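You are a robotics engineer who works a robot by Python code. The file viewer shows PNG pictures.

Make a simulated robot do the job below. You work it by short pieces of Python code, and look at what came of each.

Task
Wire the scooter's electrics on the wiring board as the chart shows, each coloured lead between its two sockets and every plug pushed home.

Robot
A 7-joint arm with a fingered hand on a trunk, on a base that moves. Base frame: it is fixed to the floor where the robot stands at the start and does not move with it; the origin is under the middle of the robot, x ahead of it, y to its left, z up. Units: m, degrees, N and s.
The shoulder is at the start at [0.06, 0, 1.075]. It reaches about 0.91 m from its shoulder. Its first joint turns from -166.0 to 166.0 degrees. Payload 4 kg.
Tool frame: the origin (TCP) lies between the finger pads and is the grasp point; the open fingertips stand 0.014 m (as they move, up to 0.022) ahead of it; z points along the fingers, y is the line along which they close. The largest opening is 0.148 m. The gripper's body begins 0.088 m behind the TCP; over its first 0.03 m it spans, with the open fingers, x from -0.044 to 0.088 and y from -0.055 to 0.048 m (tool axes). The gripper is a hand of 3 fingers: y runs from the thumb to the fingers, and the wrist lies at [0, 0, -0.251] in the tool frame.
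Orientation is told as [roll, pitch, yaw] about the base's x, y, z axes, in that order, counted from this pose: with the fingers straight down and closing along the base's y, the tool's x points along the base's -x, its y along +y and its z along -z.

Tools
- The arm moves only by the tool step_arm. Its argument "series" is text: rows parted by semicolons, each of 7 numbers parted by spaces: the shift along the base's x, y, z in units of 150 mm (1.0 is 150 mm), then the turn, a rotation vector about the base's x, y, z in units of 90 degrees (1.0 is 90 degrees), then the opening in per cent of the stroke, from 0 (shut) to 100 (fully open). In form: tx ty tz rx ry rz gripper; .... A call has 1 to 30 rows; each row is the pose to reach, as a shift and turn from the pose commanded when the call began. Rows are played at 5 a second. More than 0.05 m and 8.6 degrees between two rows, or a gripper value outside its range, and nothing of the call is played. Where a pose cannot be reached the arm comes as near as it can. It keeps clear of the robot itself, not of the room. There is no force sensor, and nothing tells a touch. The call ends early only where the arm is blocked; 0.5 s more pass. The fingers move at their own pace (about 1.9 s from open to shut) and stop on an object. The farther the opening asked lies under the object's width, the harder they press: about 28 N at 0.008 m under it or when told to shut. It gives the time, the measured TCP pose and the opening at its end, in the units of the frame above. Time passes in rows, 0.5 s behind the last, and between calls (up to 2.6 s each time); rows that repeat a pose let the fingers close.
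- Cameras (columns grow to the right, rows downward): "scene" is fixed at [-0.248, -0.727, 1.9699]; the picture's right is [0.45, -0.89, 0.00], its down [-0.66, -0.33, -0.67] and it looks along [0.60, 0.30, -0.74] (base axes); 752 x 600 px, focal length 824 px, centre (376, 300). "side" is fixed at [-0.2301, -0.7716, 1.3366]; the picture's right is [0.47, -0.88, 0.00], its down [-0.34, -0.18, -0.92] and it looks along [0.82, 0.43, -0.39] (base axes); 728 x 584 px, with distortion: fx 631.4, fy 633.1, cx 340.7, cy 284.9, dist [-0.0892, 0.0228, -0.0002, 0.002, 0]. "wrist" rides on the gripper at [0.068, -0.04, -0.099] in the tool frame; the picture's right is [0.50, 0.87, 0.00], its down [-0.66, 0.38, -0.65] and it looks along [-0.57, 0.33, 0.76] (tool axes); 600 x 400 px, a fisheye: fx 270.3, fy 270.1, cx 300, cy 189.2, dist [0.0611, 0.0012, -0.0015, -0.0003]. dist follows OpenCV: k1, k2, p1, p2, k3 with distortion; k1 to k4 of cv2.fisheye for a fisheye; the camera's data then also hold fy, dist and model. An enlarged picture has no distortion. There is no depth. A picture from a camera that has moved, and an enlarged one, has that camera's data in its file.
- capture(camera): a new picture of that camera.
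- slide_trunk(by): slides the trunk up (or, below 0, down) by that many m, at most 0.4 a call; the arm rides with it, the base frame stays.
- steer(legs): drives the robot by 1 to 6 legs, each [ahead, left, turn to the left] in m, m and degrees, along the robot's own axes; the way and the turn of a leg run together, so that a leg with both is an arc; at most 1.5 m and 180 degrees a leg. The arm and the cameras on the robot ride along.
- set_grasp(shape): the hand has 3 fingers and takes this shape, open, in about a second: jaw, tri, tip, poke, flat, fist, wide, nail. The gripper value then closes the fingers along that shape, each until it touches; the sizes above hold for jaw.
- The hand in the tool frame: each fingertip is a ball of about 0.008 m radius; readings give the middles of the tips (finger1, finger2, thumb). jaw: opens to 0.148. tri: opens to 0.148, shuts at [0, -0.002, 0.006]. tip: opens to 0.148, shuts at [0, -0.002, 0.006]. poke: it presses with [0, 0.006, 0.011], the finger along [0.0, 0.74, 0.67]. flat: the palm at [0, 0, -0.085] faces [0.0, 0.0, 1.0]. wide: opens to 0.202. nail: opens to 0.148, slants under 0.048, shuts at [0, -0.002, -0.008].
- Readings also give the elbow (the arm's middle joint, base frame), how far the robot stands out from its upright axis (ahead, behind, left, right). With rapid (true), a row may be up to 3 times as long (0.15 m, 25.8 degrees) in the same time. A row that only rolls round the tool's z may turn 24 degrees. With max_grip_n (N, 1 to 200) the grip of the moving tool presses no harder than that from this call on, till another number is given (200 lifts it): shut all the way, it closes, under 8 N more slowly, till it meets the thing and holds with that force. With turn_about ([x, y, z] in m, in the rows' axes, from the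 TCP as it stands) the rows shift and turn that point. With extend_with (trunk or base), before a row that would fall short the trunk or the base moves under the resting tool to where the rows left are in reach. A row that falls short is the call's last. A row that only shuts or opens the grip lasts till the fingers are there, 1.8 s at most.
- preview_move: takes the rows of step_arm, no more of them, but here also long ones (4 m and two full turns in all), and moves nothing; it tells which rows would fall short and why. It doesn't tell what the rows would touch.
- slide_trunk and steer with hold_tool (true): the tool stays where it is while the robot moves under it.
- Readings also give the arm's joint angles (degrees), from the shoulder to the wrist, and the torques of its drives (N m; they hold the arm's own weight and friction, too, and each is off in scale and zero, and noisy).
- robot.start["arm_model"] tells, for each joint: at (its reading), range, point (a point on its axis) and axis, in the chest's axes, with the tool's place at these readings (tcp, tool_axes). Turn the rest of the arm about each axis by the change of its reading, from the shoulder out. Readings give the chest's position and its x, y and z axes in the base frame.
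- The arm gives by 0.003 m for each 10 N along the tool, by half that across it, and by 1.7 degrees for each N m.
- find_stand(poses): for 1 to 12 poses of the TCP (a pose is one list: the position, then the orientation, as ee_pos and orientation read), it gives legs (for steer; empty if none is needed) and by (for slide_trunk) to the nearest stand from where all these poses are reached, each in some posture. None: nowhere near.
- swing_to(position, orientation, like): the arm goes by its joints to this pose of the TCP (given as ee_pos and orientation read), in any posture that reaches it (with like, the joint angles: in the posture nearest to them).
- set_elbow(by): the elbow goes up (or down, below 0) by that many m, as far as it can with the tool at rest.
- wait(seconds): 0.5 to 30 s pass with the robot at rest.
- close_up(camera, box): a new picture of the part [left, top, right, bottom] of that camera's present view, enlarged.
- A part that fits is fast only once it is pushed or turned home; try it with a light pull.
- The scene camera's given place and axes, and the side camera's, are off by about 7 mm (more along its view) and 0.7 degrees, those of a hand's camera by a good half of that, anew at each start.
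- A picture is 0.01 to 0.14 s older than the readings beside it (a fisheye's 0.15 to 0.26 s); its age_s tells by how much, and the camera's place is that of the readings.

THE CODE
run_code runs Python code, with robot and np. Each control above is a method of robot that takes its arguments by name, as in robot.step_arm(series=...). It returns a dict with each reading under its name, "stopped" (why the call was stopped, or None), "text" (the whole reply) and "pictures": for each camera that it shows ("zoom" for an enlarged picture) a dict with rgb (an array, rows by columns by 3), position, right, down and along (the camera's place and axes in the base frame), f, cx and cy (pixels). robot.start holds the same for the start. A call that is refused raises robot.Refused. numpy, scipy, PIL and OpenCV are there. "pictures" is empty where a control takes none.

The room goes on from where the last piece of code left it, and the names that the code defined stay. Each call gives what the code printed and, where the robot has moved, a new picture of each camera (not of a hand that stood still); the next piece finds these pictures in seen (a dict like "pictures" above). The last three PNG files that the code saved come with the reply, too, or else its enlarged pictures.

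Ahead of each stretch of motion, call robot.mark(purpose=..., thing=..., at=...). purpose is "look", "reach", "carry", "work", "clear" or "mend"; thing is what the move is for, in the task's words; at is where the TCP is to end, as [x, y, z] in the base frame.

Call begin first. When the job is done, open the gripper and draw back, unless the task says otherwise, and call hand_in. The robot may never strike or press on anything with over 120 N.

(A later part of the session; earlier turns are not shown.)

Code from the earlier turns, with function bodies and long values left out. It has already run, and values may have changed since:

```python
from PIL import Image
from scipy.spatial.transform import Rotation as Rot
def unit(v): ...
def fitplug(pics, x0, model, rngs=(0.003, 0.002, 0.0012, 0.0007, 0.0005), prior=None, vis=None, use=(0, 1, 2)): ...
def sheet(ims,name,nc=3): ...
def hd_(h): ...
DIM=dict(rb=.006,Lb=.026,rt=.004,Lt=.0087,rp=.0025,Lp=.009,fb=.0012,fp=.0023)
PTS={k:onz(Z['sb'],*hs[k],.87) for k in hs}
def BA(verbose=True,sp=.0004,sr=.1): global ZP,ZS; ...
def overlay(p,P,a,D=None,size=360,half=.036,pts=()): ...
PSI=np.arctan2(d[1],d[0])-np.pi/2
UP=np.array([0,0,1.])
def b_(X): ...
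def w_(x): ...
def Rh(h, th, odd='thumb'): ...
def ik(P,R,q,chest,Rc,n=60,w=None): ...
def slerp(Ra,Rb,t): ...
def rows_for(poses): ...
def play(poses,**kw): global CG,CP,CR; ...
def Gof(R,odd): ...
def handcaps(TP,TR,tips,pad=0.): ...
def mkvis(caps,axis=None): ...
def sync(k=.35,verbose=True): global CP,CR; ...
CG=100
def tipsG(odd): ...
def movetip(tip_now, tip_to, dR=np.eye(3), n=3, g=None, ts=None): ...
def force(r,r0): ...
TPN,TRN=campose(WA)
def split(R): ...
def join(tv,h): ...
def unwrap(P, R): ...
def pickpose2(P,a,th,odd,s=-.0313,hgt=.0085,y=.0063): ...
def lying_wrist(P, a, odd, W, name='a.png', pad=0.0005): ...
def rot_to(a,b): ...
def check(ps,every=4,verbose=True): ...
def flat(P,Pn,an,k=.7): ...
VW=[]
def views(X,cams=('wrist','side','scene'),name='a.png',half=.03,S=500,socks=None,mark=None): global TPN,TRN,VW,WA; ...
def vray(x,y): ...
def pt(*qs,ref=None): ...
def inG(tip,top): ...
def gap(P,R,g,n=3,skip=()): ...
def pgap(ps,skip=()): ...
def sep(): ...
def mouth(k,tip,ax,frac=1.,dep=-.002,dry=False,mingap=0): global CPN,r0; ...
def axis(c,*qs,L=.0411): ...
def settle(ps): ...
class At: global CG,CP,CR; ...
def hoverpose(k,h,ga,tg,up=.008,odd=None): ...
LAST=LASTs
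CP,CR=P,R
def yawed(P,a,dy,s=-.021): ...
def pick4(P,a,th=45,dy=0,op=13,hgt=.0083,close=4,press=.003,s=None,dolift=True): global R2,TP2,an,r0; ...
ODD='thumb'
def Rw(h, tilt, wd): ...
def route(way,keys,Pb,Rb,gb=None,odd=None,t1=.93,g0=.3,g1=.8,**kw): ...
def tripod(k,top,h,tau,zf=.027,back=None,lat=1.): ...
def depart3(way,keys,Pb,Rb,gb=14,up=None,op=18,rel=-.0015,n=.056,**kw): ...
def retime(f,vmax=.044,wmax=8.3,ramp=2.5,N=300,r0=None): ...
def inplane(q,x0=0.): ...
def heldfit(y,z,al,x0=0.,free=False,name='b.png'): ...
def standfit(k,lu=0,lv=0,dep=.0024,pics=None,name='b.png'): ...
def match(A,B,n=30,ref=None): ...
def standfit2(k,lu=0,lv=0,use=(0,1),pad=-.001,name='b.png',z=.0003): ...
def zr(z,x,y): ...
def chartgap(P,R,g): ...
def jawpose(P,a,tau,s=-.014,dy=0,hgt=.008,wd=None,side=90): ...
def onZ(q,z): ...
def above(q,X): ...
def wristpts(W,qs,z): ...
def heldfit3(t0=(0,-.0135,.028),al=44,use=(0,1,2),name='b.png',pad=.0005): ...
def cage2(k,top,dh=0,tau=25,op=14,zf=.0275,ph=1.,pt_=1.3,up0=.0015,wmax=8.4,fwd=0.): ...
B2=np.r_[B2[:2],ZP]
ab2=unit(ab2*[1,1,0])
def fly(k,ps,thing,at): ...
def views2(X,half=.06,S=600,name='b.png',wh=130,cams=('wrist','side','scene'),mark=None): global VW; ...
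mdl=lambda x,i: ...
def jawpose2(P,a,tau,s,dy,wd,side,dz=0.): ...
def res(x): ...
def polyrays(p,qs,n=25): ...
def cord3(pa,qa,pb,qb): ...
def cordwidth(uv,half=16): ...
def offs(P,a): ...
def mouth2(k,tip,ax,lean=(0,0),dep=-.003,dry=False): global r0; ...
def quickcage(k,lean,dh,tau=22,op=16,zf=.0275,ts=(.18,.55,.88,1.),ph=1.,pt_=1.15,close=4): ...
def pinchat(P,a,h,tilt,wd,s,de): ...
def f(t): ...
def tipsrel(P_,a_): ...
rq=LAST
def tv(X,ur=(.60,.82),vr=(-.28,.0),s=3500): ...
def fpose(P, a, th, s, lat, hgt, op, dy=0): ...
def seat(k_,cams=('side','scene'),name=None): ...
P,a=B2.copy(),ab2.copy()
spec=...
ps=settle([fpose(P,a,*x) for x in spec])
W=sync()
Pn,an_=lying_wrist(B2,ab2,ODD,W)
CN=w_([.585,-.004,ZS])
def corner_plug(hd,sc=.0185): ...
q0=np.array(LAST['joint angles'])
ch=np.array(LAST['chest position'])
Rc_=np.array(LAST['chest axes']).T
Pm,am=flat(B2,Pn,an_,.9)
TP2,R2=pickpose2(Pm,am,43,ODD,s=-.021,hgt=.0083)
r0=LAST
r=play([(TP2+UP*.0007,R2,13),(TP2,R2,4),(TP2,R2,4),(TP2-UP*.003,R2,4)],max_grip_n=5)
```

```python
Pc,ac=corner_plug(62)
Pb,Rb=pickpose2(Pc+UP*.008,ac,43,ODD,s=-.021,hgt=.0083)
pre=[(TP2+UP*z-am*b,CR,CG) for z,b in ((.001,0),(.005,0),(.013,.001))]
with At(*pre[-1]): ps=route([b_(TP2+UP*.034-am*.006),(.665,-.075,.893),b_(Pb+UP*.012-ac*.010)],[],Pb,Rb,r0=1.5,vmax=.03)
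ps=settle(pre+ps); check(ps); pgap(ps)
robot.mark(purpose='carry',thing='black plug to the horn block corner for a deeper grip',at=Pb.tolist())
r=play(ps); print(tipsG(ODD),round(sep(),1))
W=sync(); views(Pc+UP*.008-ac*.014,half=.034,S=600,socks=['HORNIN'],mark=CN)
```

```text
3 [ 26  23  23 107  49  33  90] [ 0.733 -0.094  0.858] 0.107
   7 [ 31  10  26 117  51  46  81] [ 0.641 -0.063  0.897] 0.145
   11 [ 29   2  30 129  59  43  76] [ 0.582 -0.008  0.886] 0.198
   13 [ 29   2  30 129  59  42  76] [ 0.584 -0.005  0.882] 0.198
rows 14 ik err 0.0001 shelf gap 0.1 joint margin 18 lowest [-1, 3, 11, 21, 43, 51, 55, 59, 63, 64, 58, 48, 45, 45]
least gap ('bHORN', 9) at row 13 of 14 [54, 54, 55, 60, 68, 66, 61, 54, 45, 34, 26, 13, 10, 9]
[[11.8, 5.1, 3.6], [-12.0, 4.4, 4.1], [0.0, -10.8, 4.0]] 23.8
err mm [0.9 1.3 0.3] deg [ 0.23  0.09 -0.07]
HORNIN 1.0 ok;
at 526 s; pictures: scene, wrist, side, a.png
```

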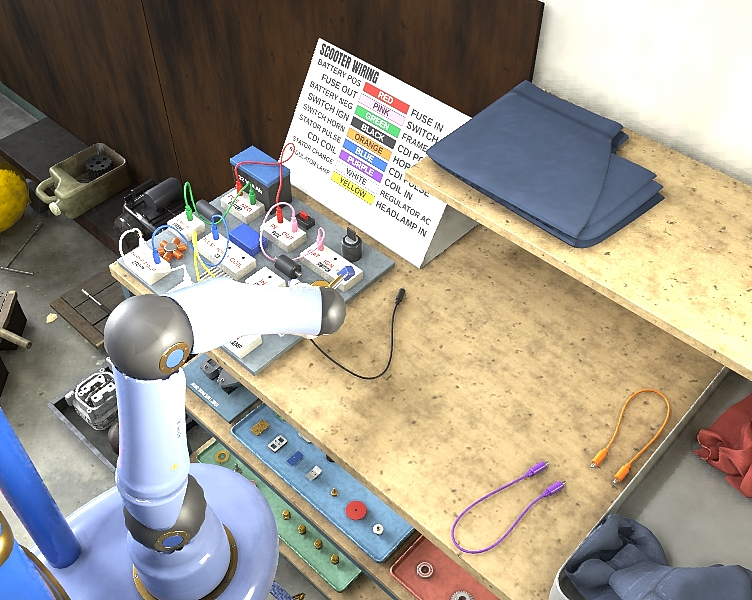

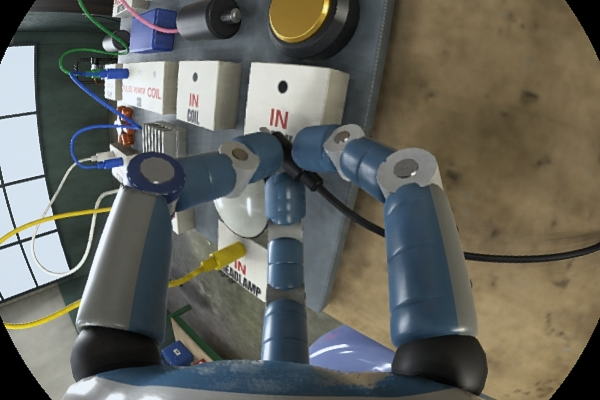

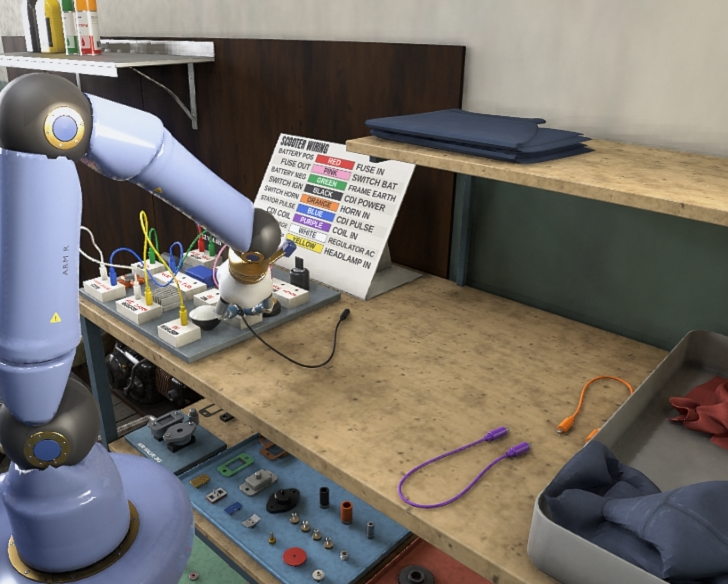

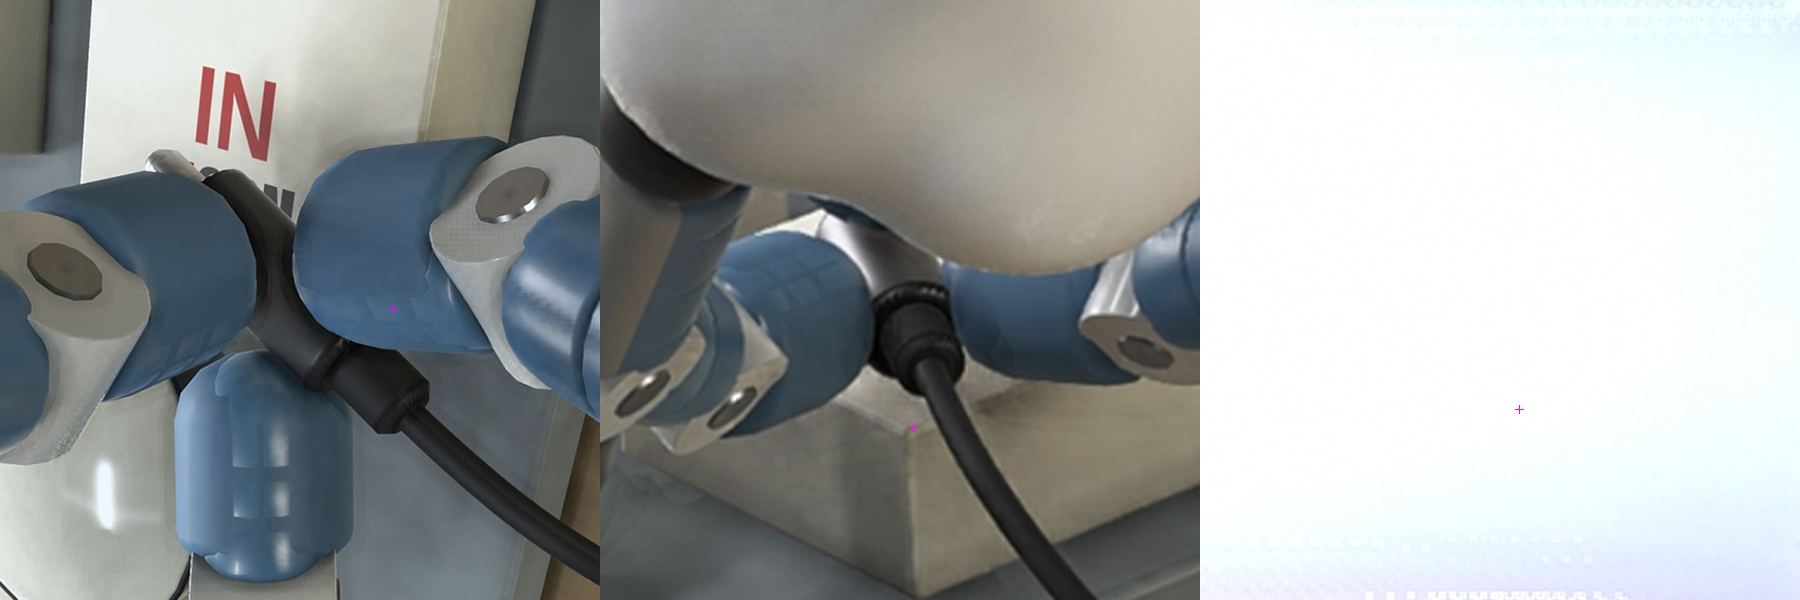

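```python
def lying2(rear,pin,L=.0411):
    top=pt(*rear,ref=CN); o,d=vray(*pin); b=(o-top)@d; disc=b*b-((o-top)@(o-top)-L*L)
    cands=[o+d*(-b+s*np.sqrt(max(disc,0))) for s in (1,-1)]; c=min(cands,key=lambda x:abs(x[2]-top[2]))
    a=unit(c-top); P=top+a*.0347
    print('front',np.round(b_(P-CN)*1000,1),'hd',round(np.degrees(np.arctan2(a[1],a[0])-PSI),1),'pitch',round(np.degrees(np.arcsin(a[2])),1),'disc',round(np.sqrt(max(disc,0))*1000,1)); return P,a
P_,a_=lying2([(408,408),(928,362)],(163,166))
tipsrel(P_,a_); inG(P_+a_*.009,P_-a_*.0347)
print('want',np.round(b_(Pc-CN)*1000,1))
sheet([overlay(v[0],P_,a_,size=600,half=.034) for v in VW[:2]],'b.png',2)
print([np.round(b_(TPN+TRN@np.array(t)-CN)*1000,1).tolist() for t in LAST['fingertips']], np.round(b_(TPN-CP)*1000,1))
```

```text
point [ -5.8 -11.8  13.9] miss [0.4 0.4]
front [10.  19.  15.8] hd 62.9 pitch 3.1 disc 19.4
tips along/off [(24.1, 13.4), (22.8, 12.5), (11.5, 15.0)]
axis at tips [-0.5 10.4  5.7] -26.6
tip in hand [ -1.1 -16.8  28.6] alpha 49.9 beta -1.0 len 43.7
want [ 8.7 16.3  6. ]
[[9.9, -8.2, 19.4], [-10.7, 3.7, 19.6], [5.1, 7.8, 30.1]] [ 0.6 -0.6  0.8]
at 526 s; pictures: b.png
```

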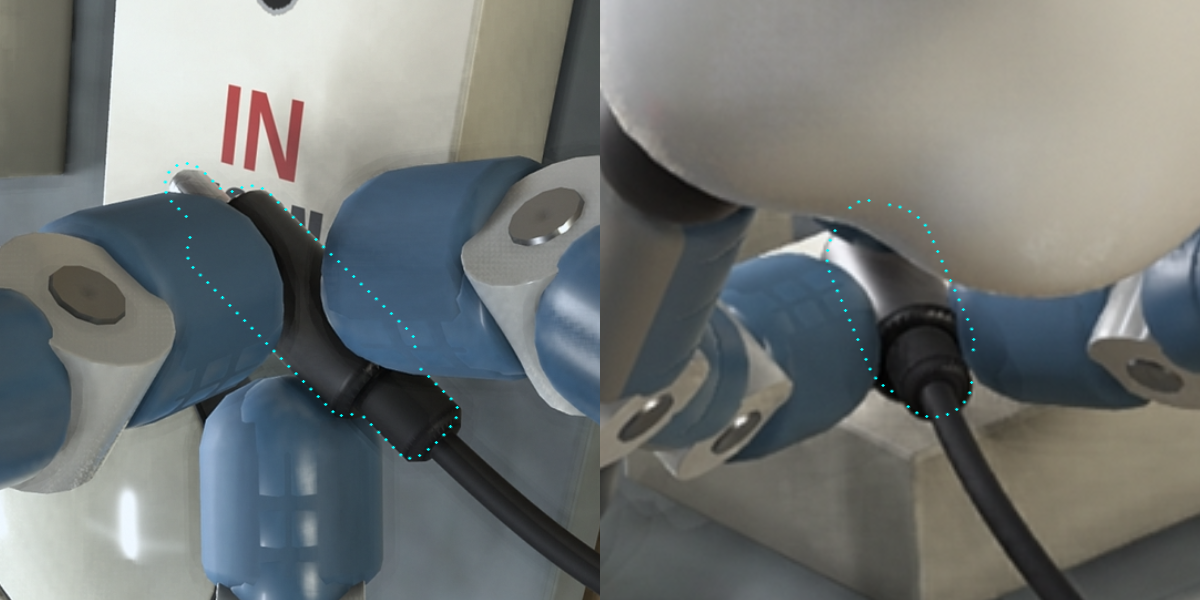

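```python
def rockrows(P_,a_,sc=.0185,st=-.0105,th1=60,press=.0018):
    hd=np.degrees(np.arctan2(a_[1],a_[0])-PSI); Pc,ac=corner_plug(hd,sc)
    M=P_-a_*.012; d=(Pc-ac*.012)-M                      # plug's shift onto the corner
    tt=np.array(LAST['fingertips'][2]); T0=CP+CR@tt; s0=(TPN+TRN@tt-P_)@a_
    th0=np.degrees(np.linalg.norm(split(CR)[0])); print('shift',np.round(b_(d)*1000,1),'thumb s',round(s0*1000,1),'theta',round(th0,1))
    ps=[(CP+d*[1,1,.55],CR,4),(CP+d-UP*.0003,CR,4),(CP+d-UP*.002,CR,4)]
    for t,op in ((.15,9),(.45,12),(.8,12),(.98,12),(1,12)):
        th=th0+(th1-th0)*t; R=slerp(CR,Rh(hd,th1),t); T=T0+d+ac*(st-s0)*t-UP*(press+.0015*t)
        ps.append((T-R@np.array([0,-(.0078+op*.00074),.0057]),R,op))
    return ps,Pc,ac
ps,Pc,ac=rockrows(P_,a_); check(ps,every=2); pgap(ps); print(gap(*ps[-1],n=4))
print([np.round(b_(p[0]-CP)*1000,1).tolist() for p in ps])
print(robot.preview_move(series=rows_for(ps))['text'])
```

```text
shift [-1.5 -2.6 -9.1] thumb s -11.5 theta 43.1
   1 [ 27   3  28 130  61  41  73] [ 0.583 -0.008  0.873] 0.203
   3 [ 28   4  28 132  66  42  67] [ 0.581 -0.011  0.869] 0.211
   5 [ 32   9  27 136  82  48  45] [ 0.582 -0.01   0.864] 0.236
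   7 [ 33  11  26 137  86  50  39] [ 0.582 -0.009  0.863] 0.242
rows 8 ik err 0.0 shelf gap 0.201 joint margin 10 lowest [40, 35, 34, 31, 26, 24, 23, 23]
least gap ('bHORN', 2) at row 2 of 8 [6, 3, 2, 5, 6, 4, 3, 3]
[('bHORN', 3), ('board', 6), ('lamp', 13), ('bHEAD', 32)]
[[-1.5, -2.6, -5.0], [-1.5, -2.6, -9.4], [-1.5, -2.6, -11.1], [-3.1, -5.6, -13.0], [-3.3, -6.1, -16.4], [-2.6, -4.9, -18.4], [-2.2, -4.3, -19.4], [-2.2, -4.2, -19.5]]
every row is in reach
fingertips at the last pose, as now bent (base frame): [[0.567, -0.176, 0.856], [0.55, -0.16, 0.856], [0.564, -0.162, 0.87]]
at 528 s; pictures: scene, wrist, side
```

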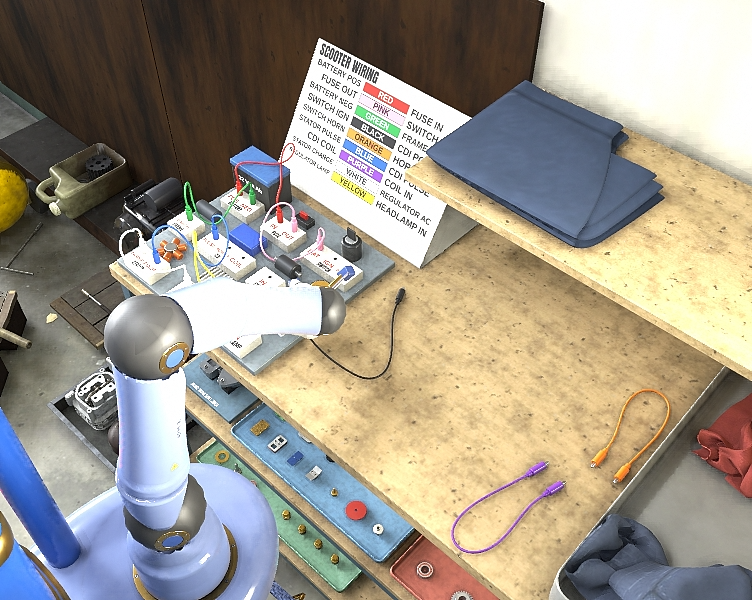

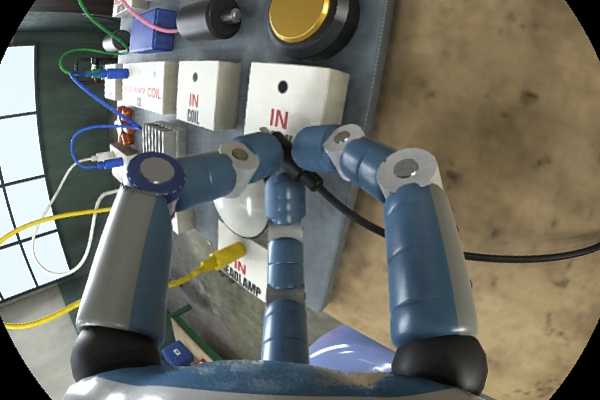

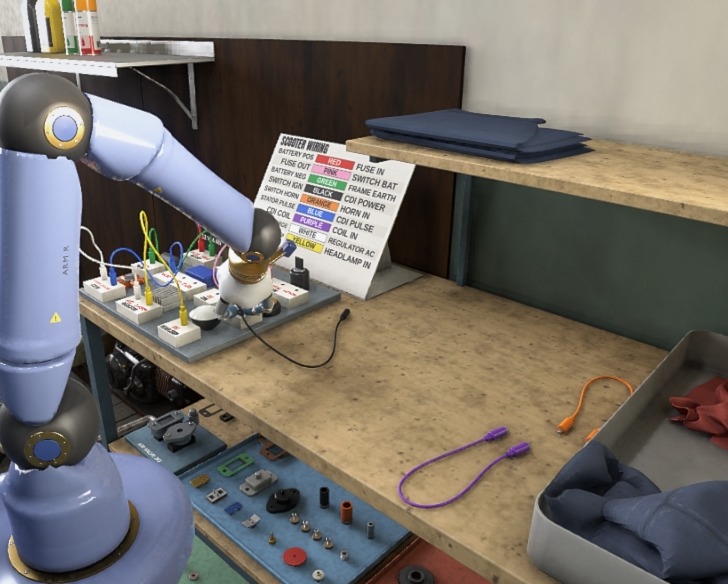

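```python
def rockrows(P_,a_,sc=.020,th1=60,press=.0016,tend=.0085):
    hd=np.degrees(np.arctan2(a_[1],a_[0])-PSI); Pc,ac=corner_plug(hd,sc)
    M=P_-a_*.012; d=(Pc-ac*.012)-M                      # plug's shift onto the corner
    tt=np.array(LAST['fingertips'][2]); T0=CP+CR@tt+d; s0=(TPN+TRN@tt-P_)@a_; to=np.array([0,-.0167,.0057])
    th0=np.degrees(np.linalg.norm(split(CR)[0])); fw=(CR@(to-tt))@ac; x0=sc+s0+fw
    print('shift',np.round(b_(d)*1000,1),'thumb s',round(s0*1000,1),'after opening',round((s0+fw)*1000,1),'rises',round((CR@(to-tt))[2]*1000,1),'theta',round(th0,1))
    ps=[(CP+d*[1,1,.55],CR,4),(CP+d-UP*.0002,CR,4),(CP+d-UP*.001,CR,4),(CP+d-UP*.0025,CR,12)]
    for t in (.12,.45,.8,.98,1):
        R=slerp(CR,Rh(hd,th1),t); T=T0+ac*(fw+(tend-x0)*t)-UP*(press+.0012*t)
        ps.append((T-R@to,R,12))
    return ps,Pc,ac
ps,Pc,ac=rockrows(P_,a_); check(ps,verbose=False); pgap(ps); print(gap(*ps[-1],n=4))
robot.mark(purpose='reach',thing='black plug: deeper grip on the block corner',at=ps[-1][0].tolist())
r0=LAST; r=play(ps); print(force(r,r0),tipsG(ODD),np.round(b_(np.array(r['ee_pos'])-CP)*1000,1))
views(Pc-ac*.014,half=.034,S=600,socks=['HORNIN'],mark=CN,cams=('wrist','side'))
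```

```text
shift [-0.9 -1.3 -9.1] thumb s -11.5 after opening -6.0 rises 2.8 theta 43.1
rows 9 ik err 0.0 shelf gap 0.2 joint margin 10 lowest [40, 36, 35, 31, 29, 27, 25, 23, 23]
least gap ('bHORN', 1) at row 2 of 9 [5, 2, 1, 3, 3, 3, 3, 3, 3]
[('bHORN', 3), ('board', 7), ('lamp', 13), ('bHEAD', 32)]
[ 1.7 -0.2  0.8] [[14.7, 7.8, 6.5], [-15.0, 9.3, 6.4], [0.0, -18.6, 7.1]] [0.5 0.8 1.2]
HORNIN 1.2 ok;
at 531 s; pictures: scene, wrist, side, a.png
```

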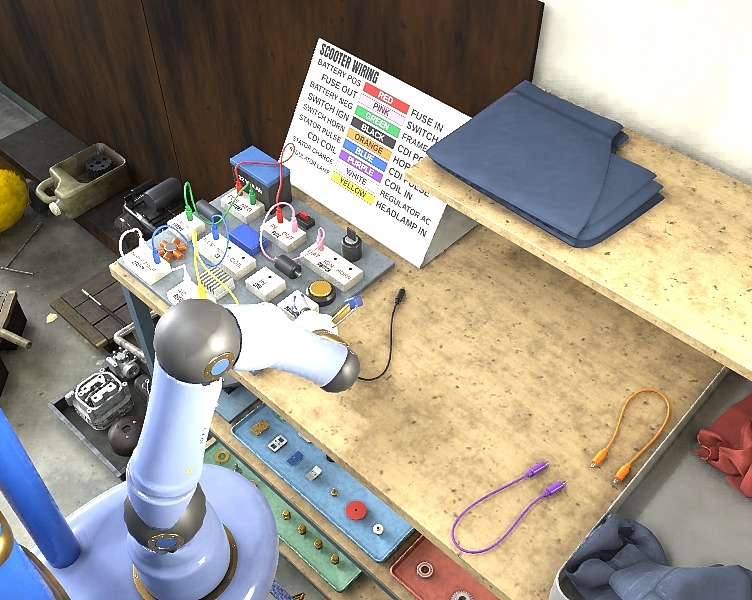

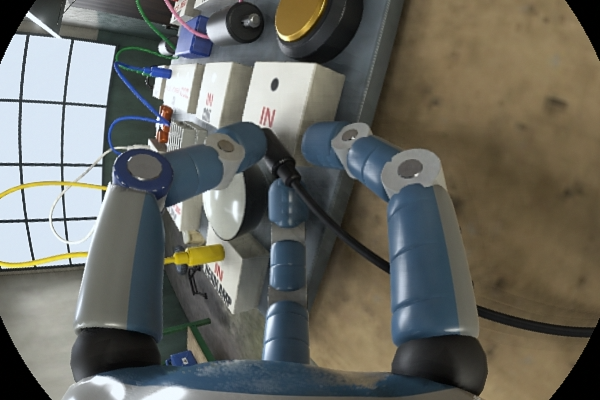

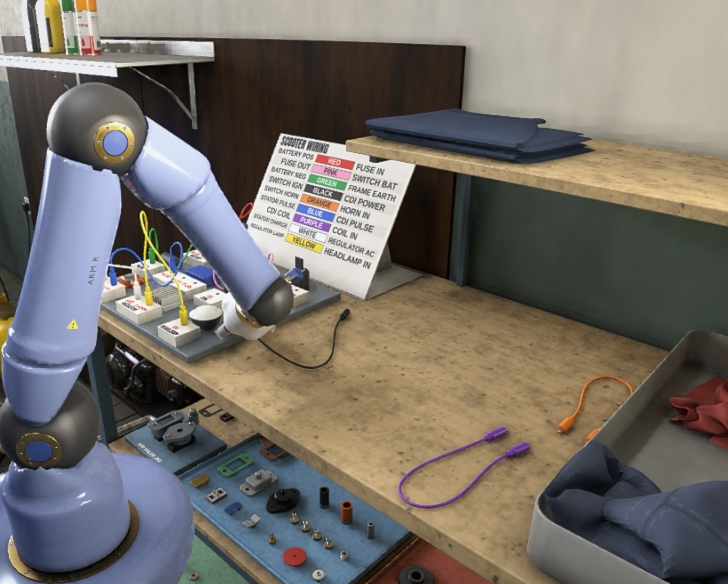

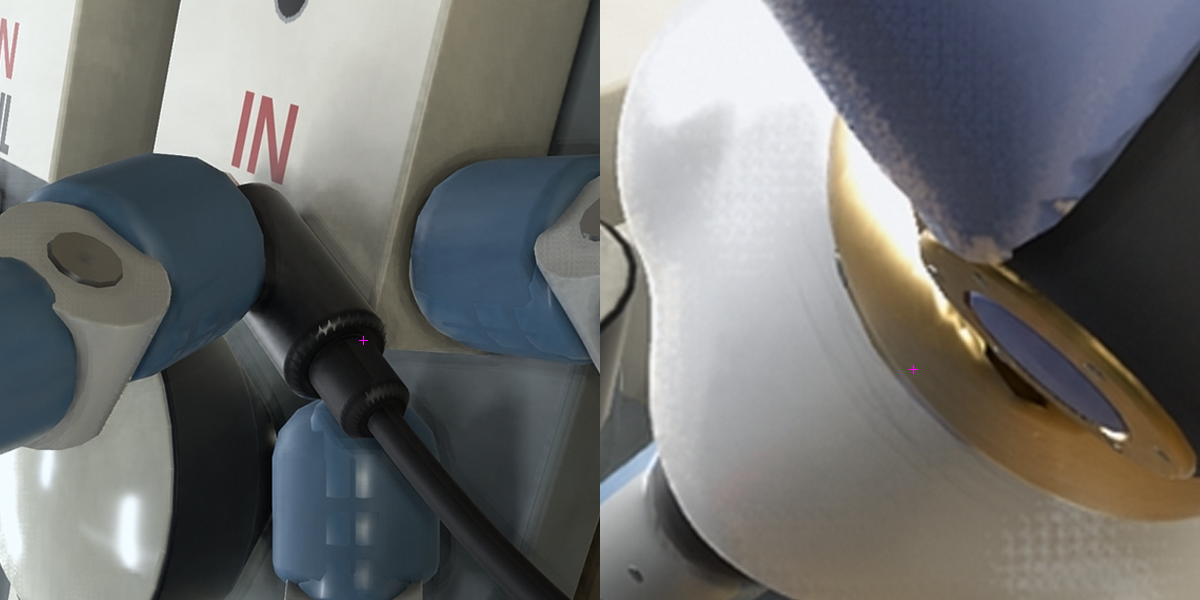

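```python
def onz(q,z):
    o,d=vray(*q); return o+d*(z-o[2])/d[2]
e=onz((377,413),ZS+.006); print(np.round(b_(e-CN)*1000,1))
G0=Gof(TRN,ODD); pics=[VW[0][0]]; vis=mkvis(handcaps(TPN,TRN,LAST['fingertips'],.0005))
x,m,n,E=fitplug(pics,np.r_[(e+ac*.0347)[:2],np.arctan2(ac[1],ac[0])],lambda x,i:(np.r_[x[:2],ZS+.006],hd_(x[2]),DIM),rngs=(.002,.001,.0007,.0005),vis=vis)
P_,a_=np.r_[x[:2],ZS+.006],hd_(x[2]); print(np.round(b_(P_-CN)*1000,1),np.degrees(x[2]-PSI),m,n); tipsrel(P_,a_)
Image.fromarray(overlay(pics[0],P_,a_,size=600,half=.034)).save('b.png')
print([np.round(b_(TPN+TRN@np.array(t)-CN)*1000,1).tolist() for t in LAST['fingertips']])
```

```text
[ -4.5 -11.8   6. ]
[11.  18.7  6. ] 59.850878634784955 0.1454650600546887 35
tips along/off [(25.5, 18.6), (27.7, 17.9), (12.4, 12.5)]
axis at tips [-0.8 -3.3  5.7] -21.3
[[11.8, -11.2, -4.0], [-15.0, 1.7, -5.3], [5.1, 7.9, 18.5]]
at 531 s; pictures: b.png
```

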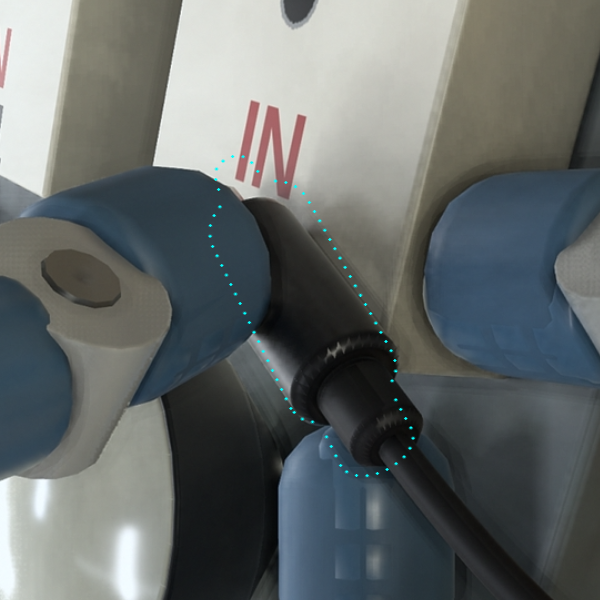

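```python
res=[]
for hd in (62,67,72):
    for ds in (-.002,0,.002):
        a0=hd_(np.radians(hd)+PSI); P0=e+a0*(.0347+ds)
        try: x,m,n,E=fitplug(pics,np.r_[P0[:2],np.radians(hd)+PSI],lambda x,i:(np.r_[x[:2],ZS+.006],hd_(x[2]),DIM),rngs=(.001,.0007,.0005),vis=vis)
        except Exception as ex: continue
        res.append((m,n,x)); print(hd,ds,np.round(b_(np.r_[x[:2],ZS]-CN)*1000,1),round(np.degrees(x[2]-PSI),1),round(m,2),n)
ims=[]
for hd in (62,66,70):
    a0=hd_(np.radians(hd)+PSI); ims.append(overlay(pics[0],e+a0*.0347,a0,size=600,half=.026))
sheet(ims,'b.png',3)
```

```text
62 -0.002 [10.2 17.   0. ] 63.0 0.15 36
62 0 [11.6 19.3  0. ] 61.9 0.15 31
62 0.002 [12.4 20.   0. ] 61.5 0.14 30
67 -0.002 [ 8.1 20.1  0. ] 68.5 0.07 42
67 0 [ 8.1 20.   0. ] 68.5 0.07 42
67 0.002 [ 8.9 22.5  0. ] 68.8 0.07 42
72 -0.002 [ 8.  20.1  0. ] 68.7 0.07 41
72 0 [ 7.9 20.1  0. ] 68.8 0.06 40
72 0.002 [ 8.1 20.7  0. ] 68.9 0.06 41
at 531 s; pictures: b.png
```

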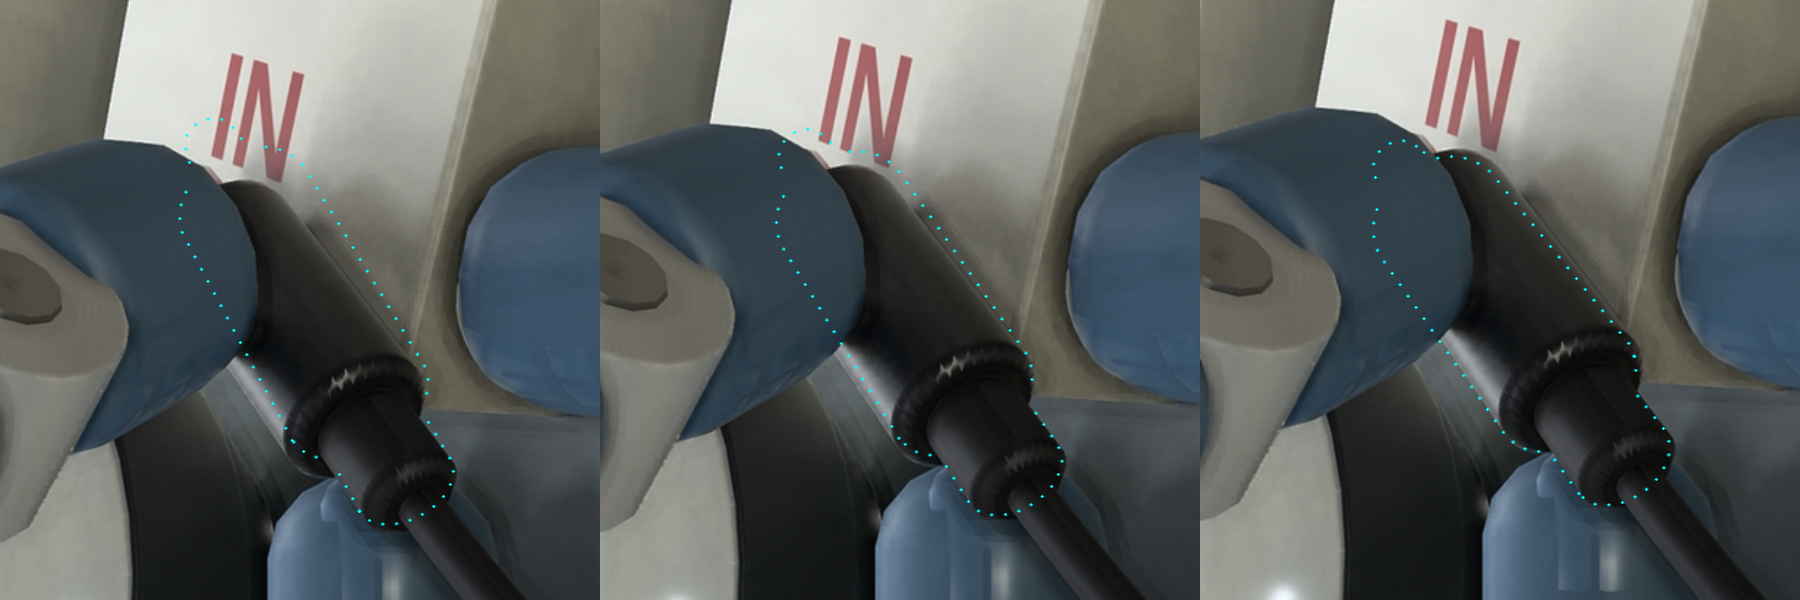

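```python
a_=hd_(np.radians(68.7)+PSI); to=np.array([0,-.0167,.0057]); T0=CP+CR@to; R1=Rh(67,66); Ra=CR.copy()
ps=[(T0-a_*.0043*t+UP*.0002*t-slerp(Ra,R1,t)@to,slerp(Ra,R1,t),12) for t in (.5,1)]
ps+=[(ps[-1][0]+UP*.0008,R1,4),(ps[-1][0]+UP*.0012,R1,4)]
check(ps,every=2); print(gap(*ps[1],n=4),gap(ps[1][0],R1,7,n=4))
r0=LAST; r=play(ps,max_grip_n=4); print(force(r,r0),tipsG(ODD),np.round(b_(np.array(r['ee_pos'])-CP)*1000,1))
views(Pc-ac*.016,half=.034,S=600,socks=['HORNIN'],mark=CN,cams=('wrist','scene'))
```

```text
1 [ 39  17  29 136  84  56  32] [ 0.582 -0.012  0.862] 0.247
   3 [ 39  17  30 136  84  56  33] [ 0.582 -0.012  0.863] 0.247
rows 4 ik err 0.0 shelf gap 0.245 joint margin 10 lowest [22, 20, 24, 24]
[('board', 4), ('bHORN', 4), ('lamp', 16), ('bHEAD', 36)] [('bHORN', 2), ('board', 5), ('lamp', 18), ('bHEAD', 39)]
[ 0.5 -2.  -0.9] [[8.8, 5.7, 5.1], [-9.5, 6.0, 5.1], [0.1, -16.7, 6.0]] [0.6 1.6 0.5]
HORNIN 1.2 ok;
at 533 s; pictures: scene, wrist, side, a.png
```

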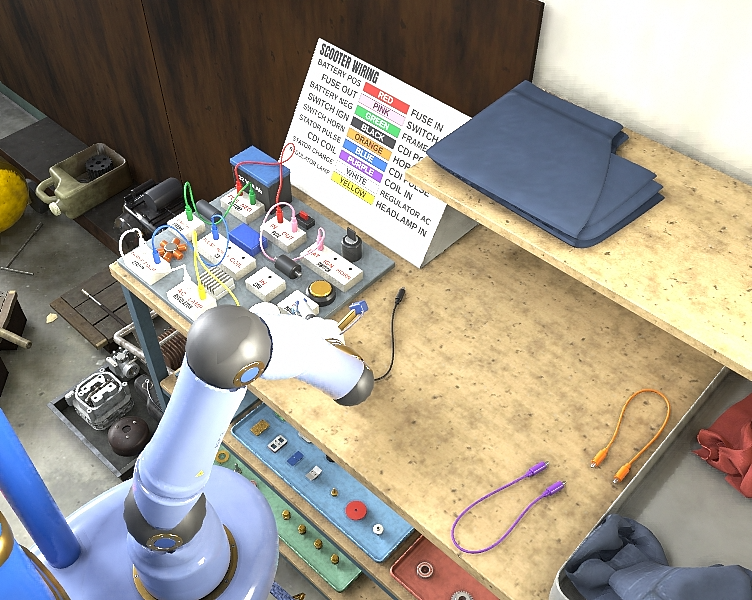

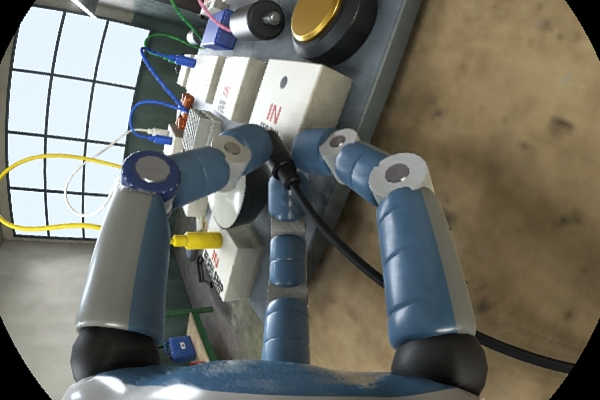

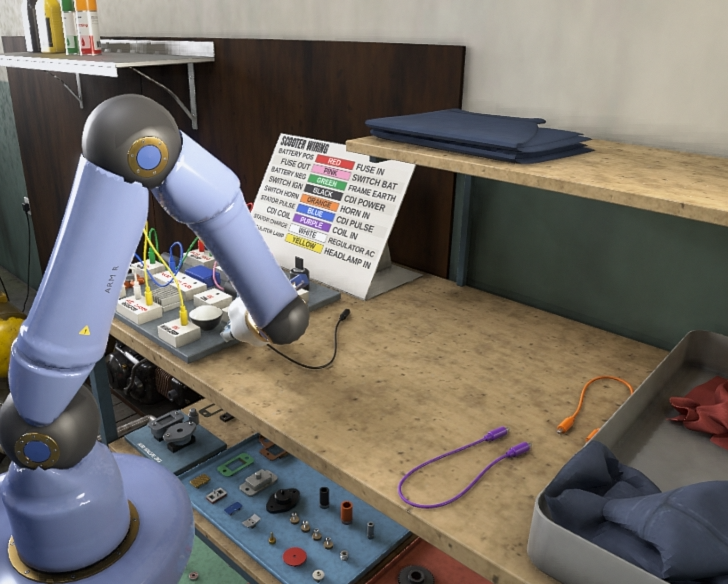

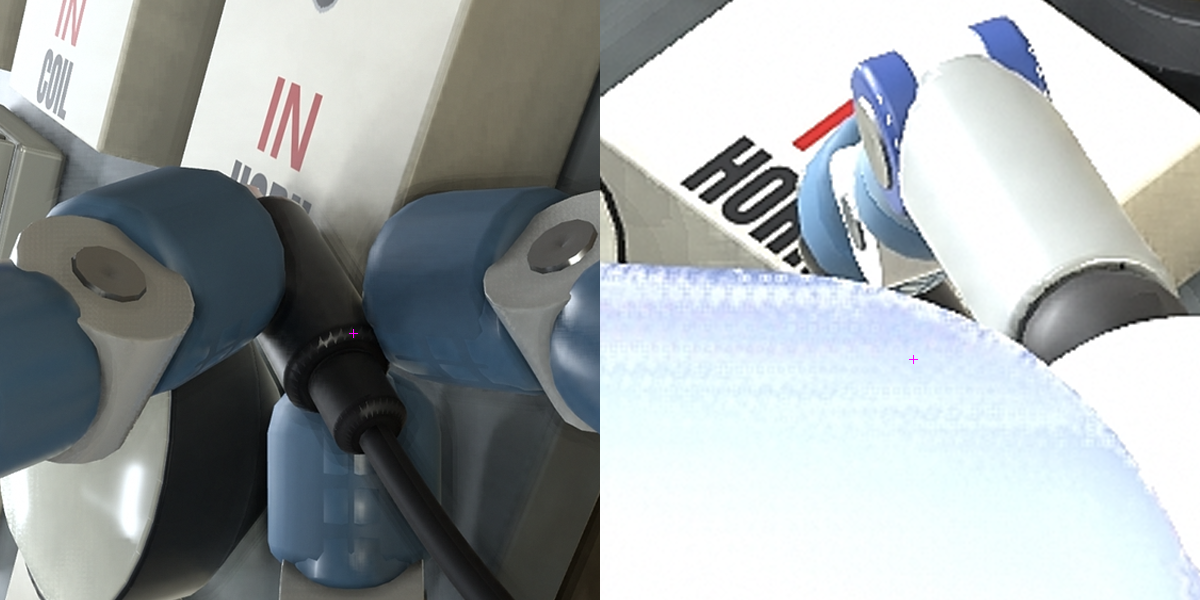

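```python
k='SIGN'; H=PTS[k]; tg=np.array([0,-.0124,.0326])
q0=np.array(LAST['joint angles'])
for h in (140,150,160,170,180,190):
    P,R=hoverpose(k,h,22,tg); q=q0
    for t in np.linspace(0,1,12):
        tv=unwrap(CP,CR); tb=unwrap(P,R); q,e,el=ik(CP+(P-CP)*t,join(tv[0]+(tb[0]-tv[0])*t,tv[1]+(tb[1]-tv[1])*t),q,ch,Rc_)
    print(h,np.round(q),round(e,4),gap(P-UP*.017,R,8,n=4),gap(P-UP*.015,R,15,n=2))
```

```text
140 [-21.  37.  16.  65. -32.  74.  81.] 0.0 [('key', 1), ('keybody', 4), ('bSW', 7), ('plugSBAT', 15)] [('key', -1), ('keybody', 3)]
150 [-19.  34.  16.  70. -31.  68.  72.] 0.0 [('keybody', 5), ('key', 6), ('bSW', 7), ('plugSBAT', 16)] [('keybody', 4), ('key', 5)]
160 [-18.  32.  17.  75. -29.  63.  62.] 0.0 [('bSW', 7), ('keybody', 7), ('plugSBAT', 11), ('key', 11)] [('keybody', 6), ('bSW', 7)]
170 [-15.  30.  18.  78. -27.  58.  51.] 0.0 [('plugSBAT', 6), ('bSW', 7), ('keybody', 9), ('key', 16)] [('plugSBAT', 7), ('bSW', 7)]
180 [-13.  28.  19.  80. -23.  55.  38.] 0.0 [('plugSBAT', 1), ('bSW', 7), ('keybody', 11), ('key', 19)] [('plugSBAT', 2), ('bSW', 7)]
190 [-10.  27.  20.  82. -19.  52.  25.] 0.0 [('plugSBAT', -2), ('bSW', 7), ('keybody', 9), ('key', 16)] [('plugSBAT', -2), ('bSW', 7)]
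at 533 s; pictures: none, as the robot has not moved
```

```python
Pb,Rb=hoverpose(k,160,22,tg,up=.009)
pre=[(CP+UP*z,CR,4) for z in (.003,.011)]
with At(*pre[-1]): ps=route([b_(CP+UP*.03),(.635,.005,.935),(.705,.04,.935),b_(Pb+UP*.018)],[(.22,76,55,243),(.52,112,34,224),(.78,150,22,178)],Pb,Rb,r0=1.2)
ps=settle(pre+ps); check(ps); pgap(ps); print([round((p[0]+p[1]@tg)[2]-ZS,3) for p in ps])
robot.mark(purpose='carry',thing='black plug to SWITCH IGN',at=Pb.tolist())
r=play(ps); print(tipsG(ODD))
W=sync(); views(H+UP*.024,half=.034,S=600,socks=[k],mark=H)
```

```text
3 [ 37   4  30 132  76  54  46] [ 0.587 -0.011  0.911] 0.205
   7 [ 30   3  35 118  49  41  57] [0.633 0.004 0.934] 0.144
   11 [ 18   9  37 105   8  39  73] [0.668 0.02  0.939] 0.117
   15 [  3  20  34  89 -23  54  75] [0.7   0.037 0.936] 0.122
   19 [ -9  34  32  73 -38  67  66] [0.738 0.058 0.908] 0.149
   21 [ -9  34  32  74 -38  66  67] [0.737 0.058 0.901] 0.151
rows 22 ik err 0.0001 shelf gap 0.116 joint margin 11 lowest [27, 35, 49, 71, 81, 86, 90, 93, 95, 97, 98, 99, 100, 100, 100, 98, 96, 92, 84, 69, 63, 62]
least gap ('bHORN', 1) at row 0 of 22 [1, 5, 17, 36, 44, 48, 51, 54, 57, 59, 62, 63, 63, 64, 64, 61, 52, 39, 25, 15, 14, 14]
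[np.float64(0.007), np.float64(0.015), np.float64(0.027), np.float64(0.047), np.float64(0.055), np.float64(0.058), np.float64(0.059), np.float64(0.059), np.float64(0.059), np.float64(0.058), np.float64(0.056), np.float64(0.054), np.float64(0.052), np.float64(0.05), np.float64(0.048), np.float64(0.045), np.float64(0.042), np.float64(0.038), np.float64(0.031), np.float64(0.015), np.float64(0.01), np.float64(0.009)]
[[7.9, 5.0, 4.5], [-9.5, 6.0, 5.1], [0.3, -14.5, 5.9]]
err mm [ 0.4 -0.6 -1.1] deg [0.02 0.04 0.23]
SIGN 0.6 ok;
at 539 s; pictures: scene, wrist, side, a.png
```

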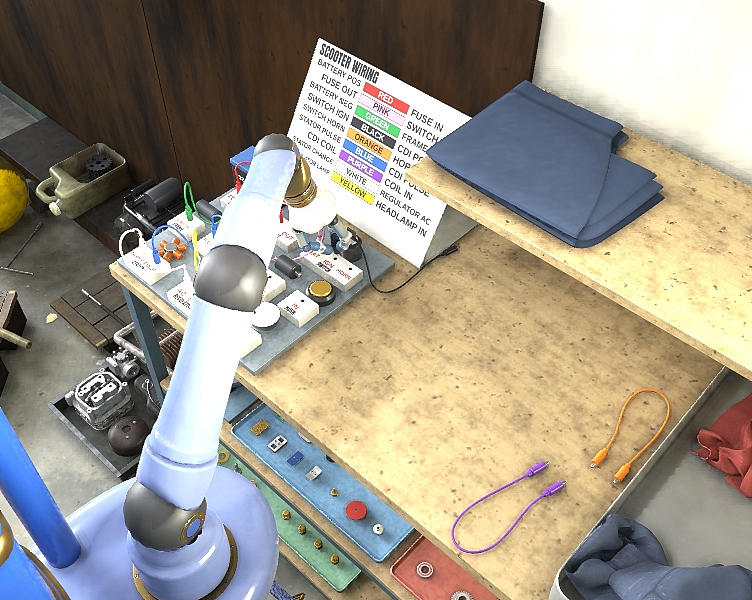

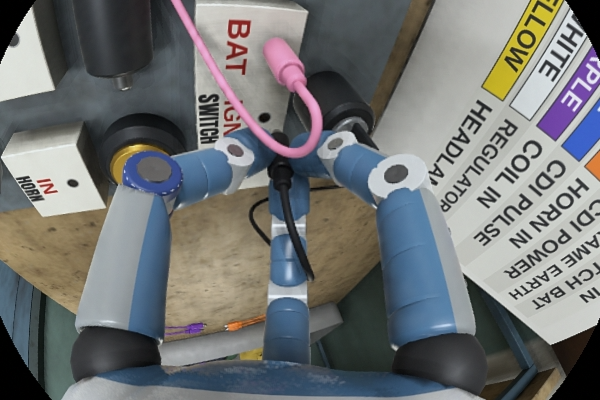

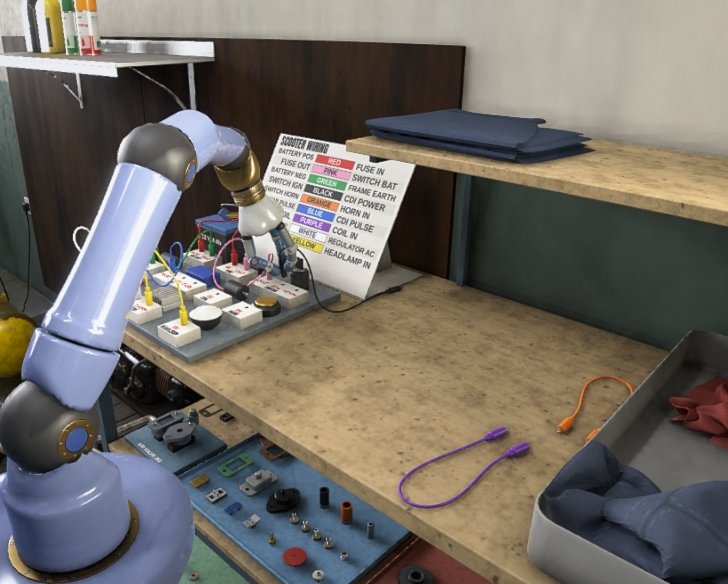

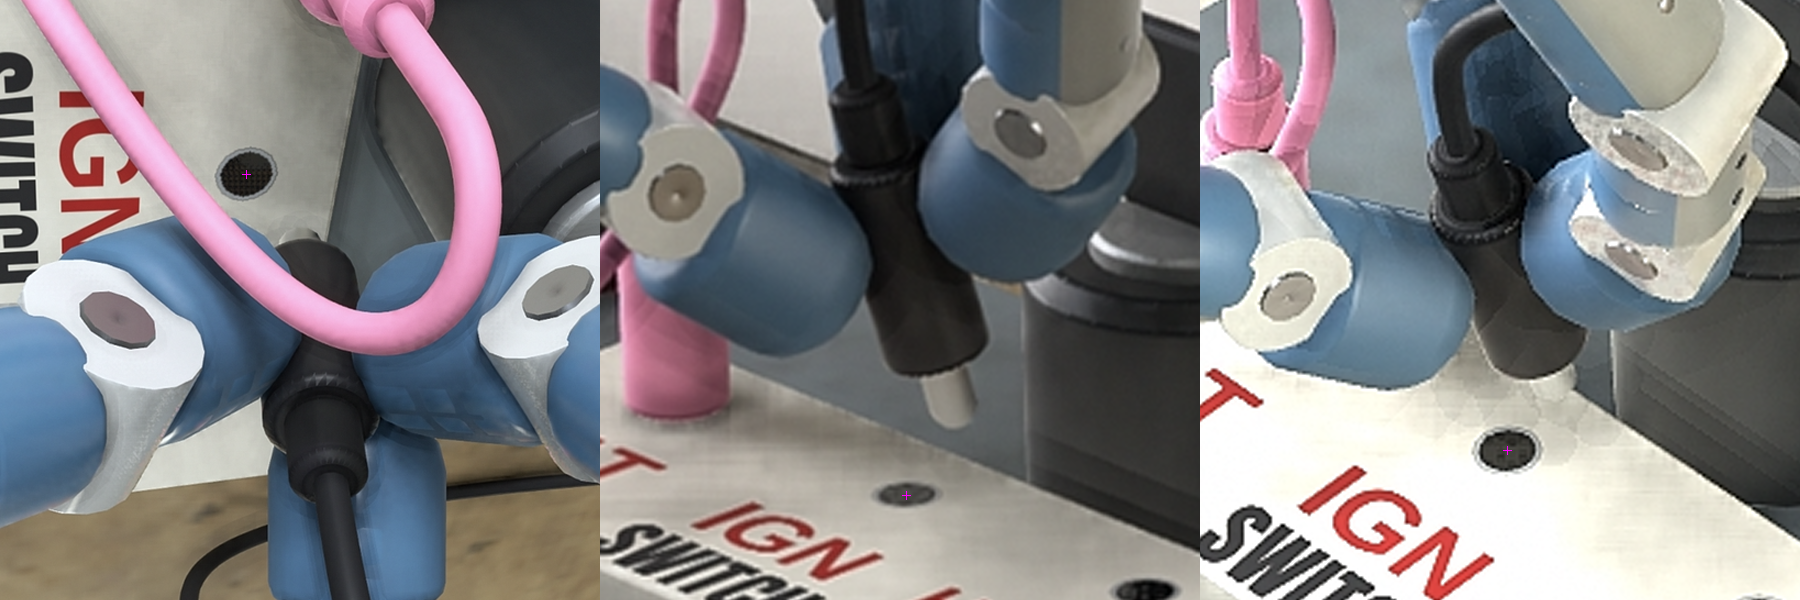

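```python
c=pt((299,247),(955,407),(1556,381),ref=H)
tip,ax,top=axis(c,(331,470),(864,88),(1461,145))
P_,a_=tip-ax*.009,ax; tipsrel(P_,a_)
sheet([overlay(v[0],P_,a_,size=600,half=.034) for v in VW],'b.png',3)
mouth(k,tip,ax,1.,dep=-.0035,dry=True)
```

```text
point [ 4.6 -3.6 10.4] miss [0.2 0.1 0.1]
lean [-12.2   6.2] res 0.7 tip [ 5.1 -3.9  7.9]
tip in hand [-2.1 -6.9 34.7] alpha 8.4 beta -1.7 len 43.7
tips along/off [(22.9, 11.7), (21.9, 11.8), (18.4, 11.8)]
axis at tips [-1.3 -2.6  5.7] -20.3
[('key', 7), ('keybody', 10), ('plugSBAT', 16)] tilt 9
not moved
at 539 s; pictures: b.png
```

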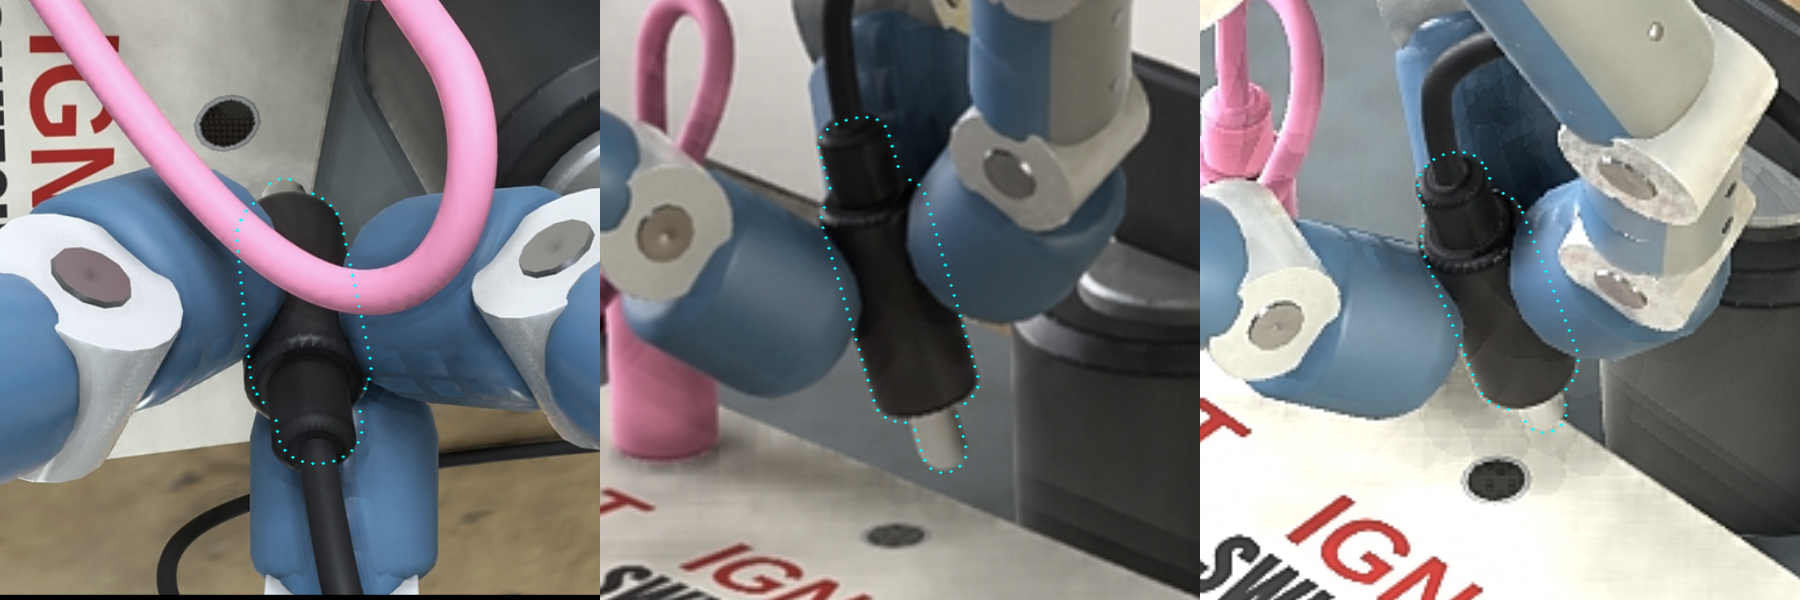

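```python
for dh in (0,4,8,12):
    dR=Rot.from_euler('z',dh,degrees=True).as_matrix()@rot_to(ax,-UP)
    P,R,g=movetip(tip,H-UP*.009,dR,ts=[1])[0]; print(dh,gap(P,R,7,n=4),gap(P,R,14,n=3),gap(P+UP*.02,R,14,n=3))
```

```text
0 [('keybody', 6), ('key', 7), ('bSW', 11), ('plugSBAT', 15)] [('keybody', 4), ('key', 7), ('bSW', 11)] [('key', 10), ('keybody', 19), ('plugSBAT', 20)]
4 [('keybody', 7), ('key', 9), ('bSW', 11), ('plugSBAT', 13)] [('keybody', 5), ('key', 9), ('bSW', 11)] [('key', 11), ('plugSBAT', 18), ('keybody', 20)]
8 [('keybody', 8), ('plugSBAT', 11), ('key', 11), ('bSW', 11)] [('keybody', 6), ('bSW', 11), ('plugSBAT', 11)] [('key', 13), ('plugSBAT', 17), ('keybody', 20)]
12 [('plugSBAT', 9), ('keybody', 9), ('bSW', 11), ('key', 13)] [('keybody', 7), ('plugSBAT', 9), ('bSW', 11)] [('key', 14), ('plugSBAT', 16), ('keybody', 21)]
at 539 s; pictures: none, as the robot has not moved
```

```python
def mouth3(k,tip,ax,dh=0,dep=-.0032,thing='plug',frac=1.):
    global r0,rq
    H=PTS[k]; dR=Rot.from_euler('z',dh,degrees=True).as_matrix()@slerp(np.eye(3),rot_to(ax,-UP),frac); r0=LAST
    ang=np.degrees(Rot.from_matrix(dR).magnitude()); n=max(2,int(np.ceil(ang/6.5)))
    ps=movetip(tip,H+UP*.004,dR,ts=[(i/n)**.85 for i in range(1,n+1)]); Pe,Re,g=ps[-1]
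    ps+=[(Pe-UP*.002,Re,g),(Pe+UP*(dep-.004),Re,g)]; check(ps,verbose=False)
    robot.mark(purpose='carry',thing=thing,at=ps[-1][0].tolist())
    r=play(ps); rq=r0; print('F',force(r,r0),'tips',tipsG(ODD),'lag',np.round(b_(np.array(r['ee_pos'])-CP)*1000,1))
    views(H+UP*.02,half=.034,S=600,mark=H)
mouth3(k,tip,ax,5,thing='black plug into SWITCH IGN')
```

```text
rows 5 ik err 0.0 shelf gap 0.108 joint margin 38 lowest [62, 61, 61, 59, 54]
F [ 1.2 -0.2 -0. ] tips [[7.6, 4.8, 4.3], [-8.9, 5.8, 4.4], [0.3, -14.5, 5.9]] lag [-1.5  0.9  0.4]
at 541 s; pictures: scene, wrist, side, a.png
```

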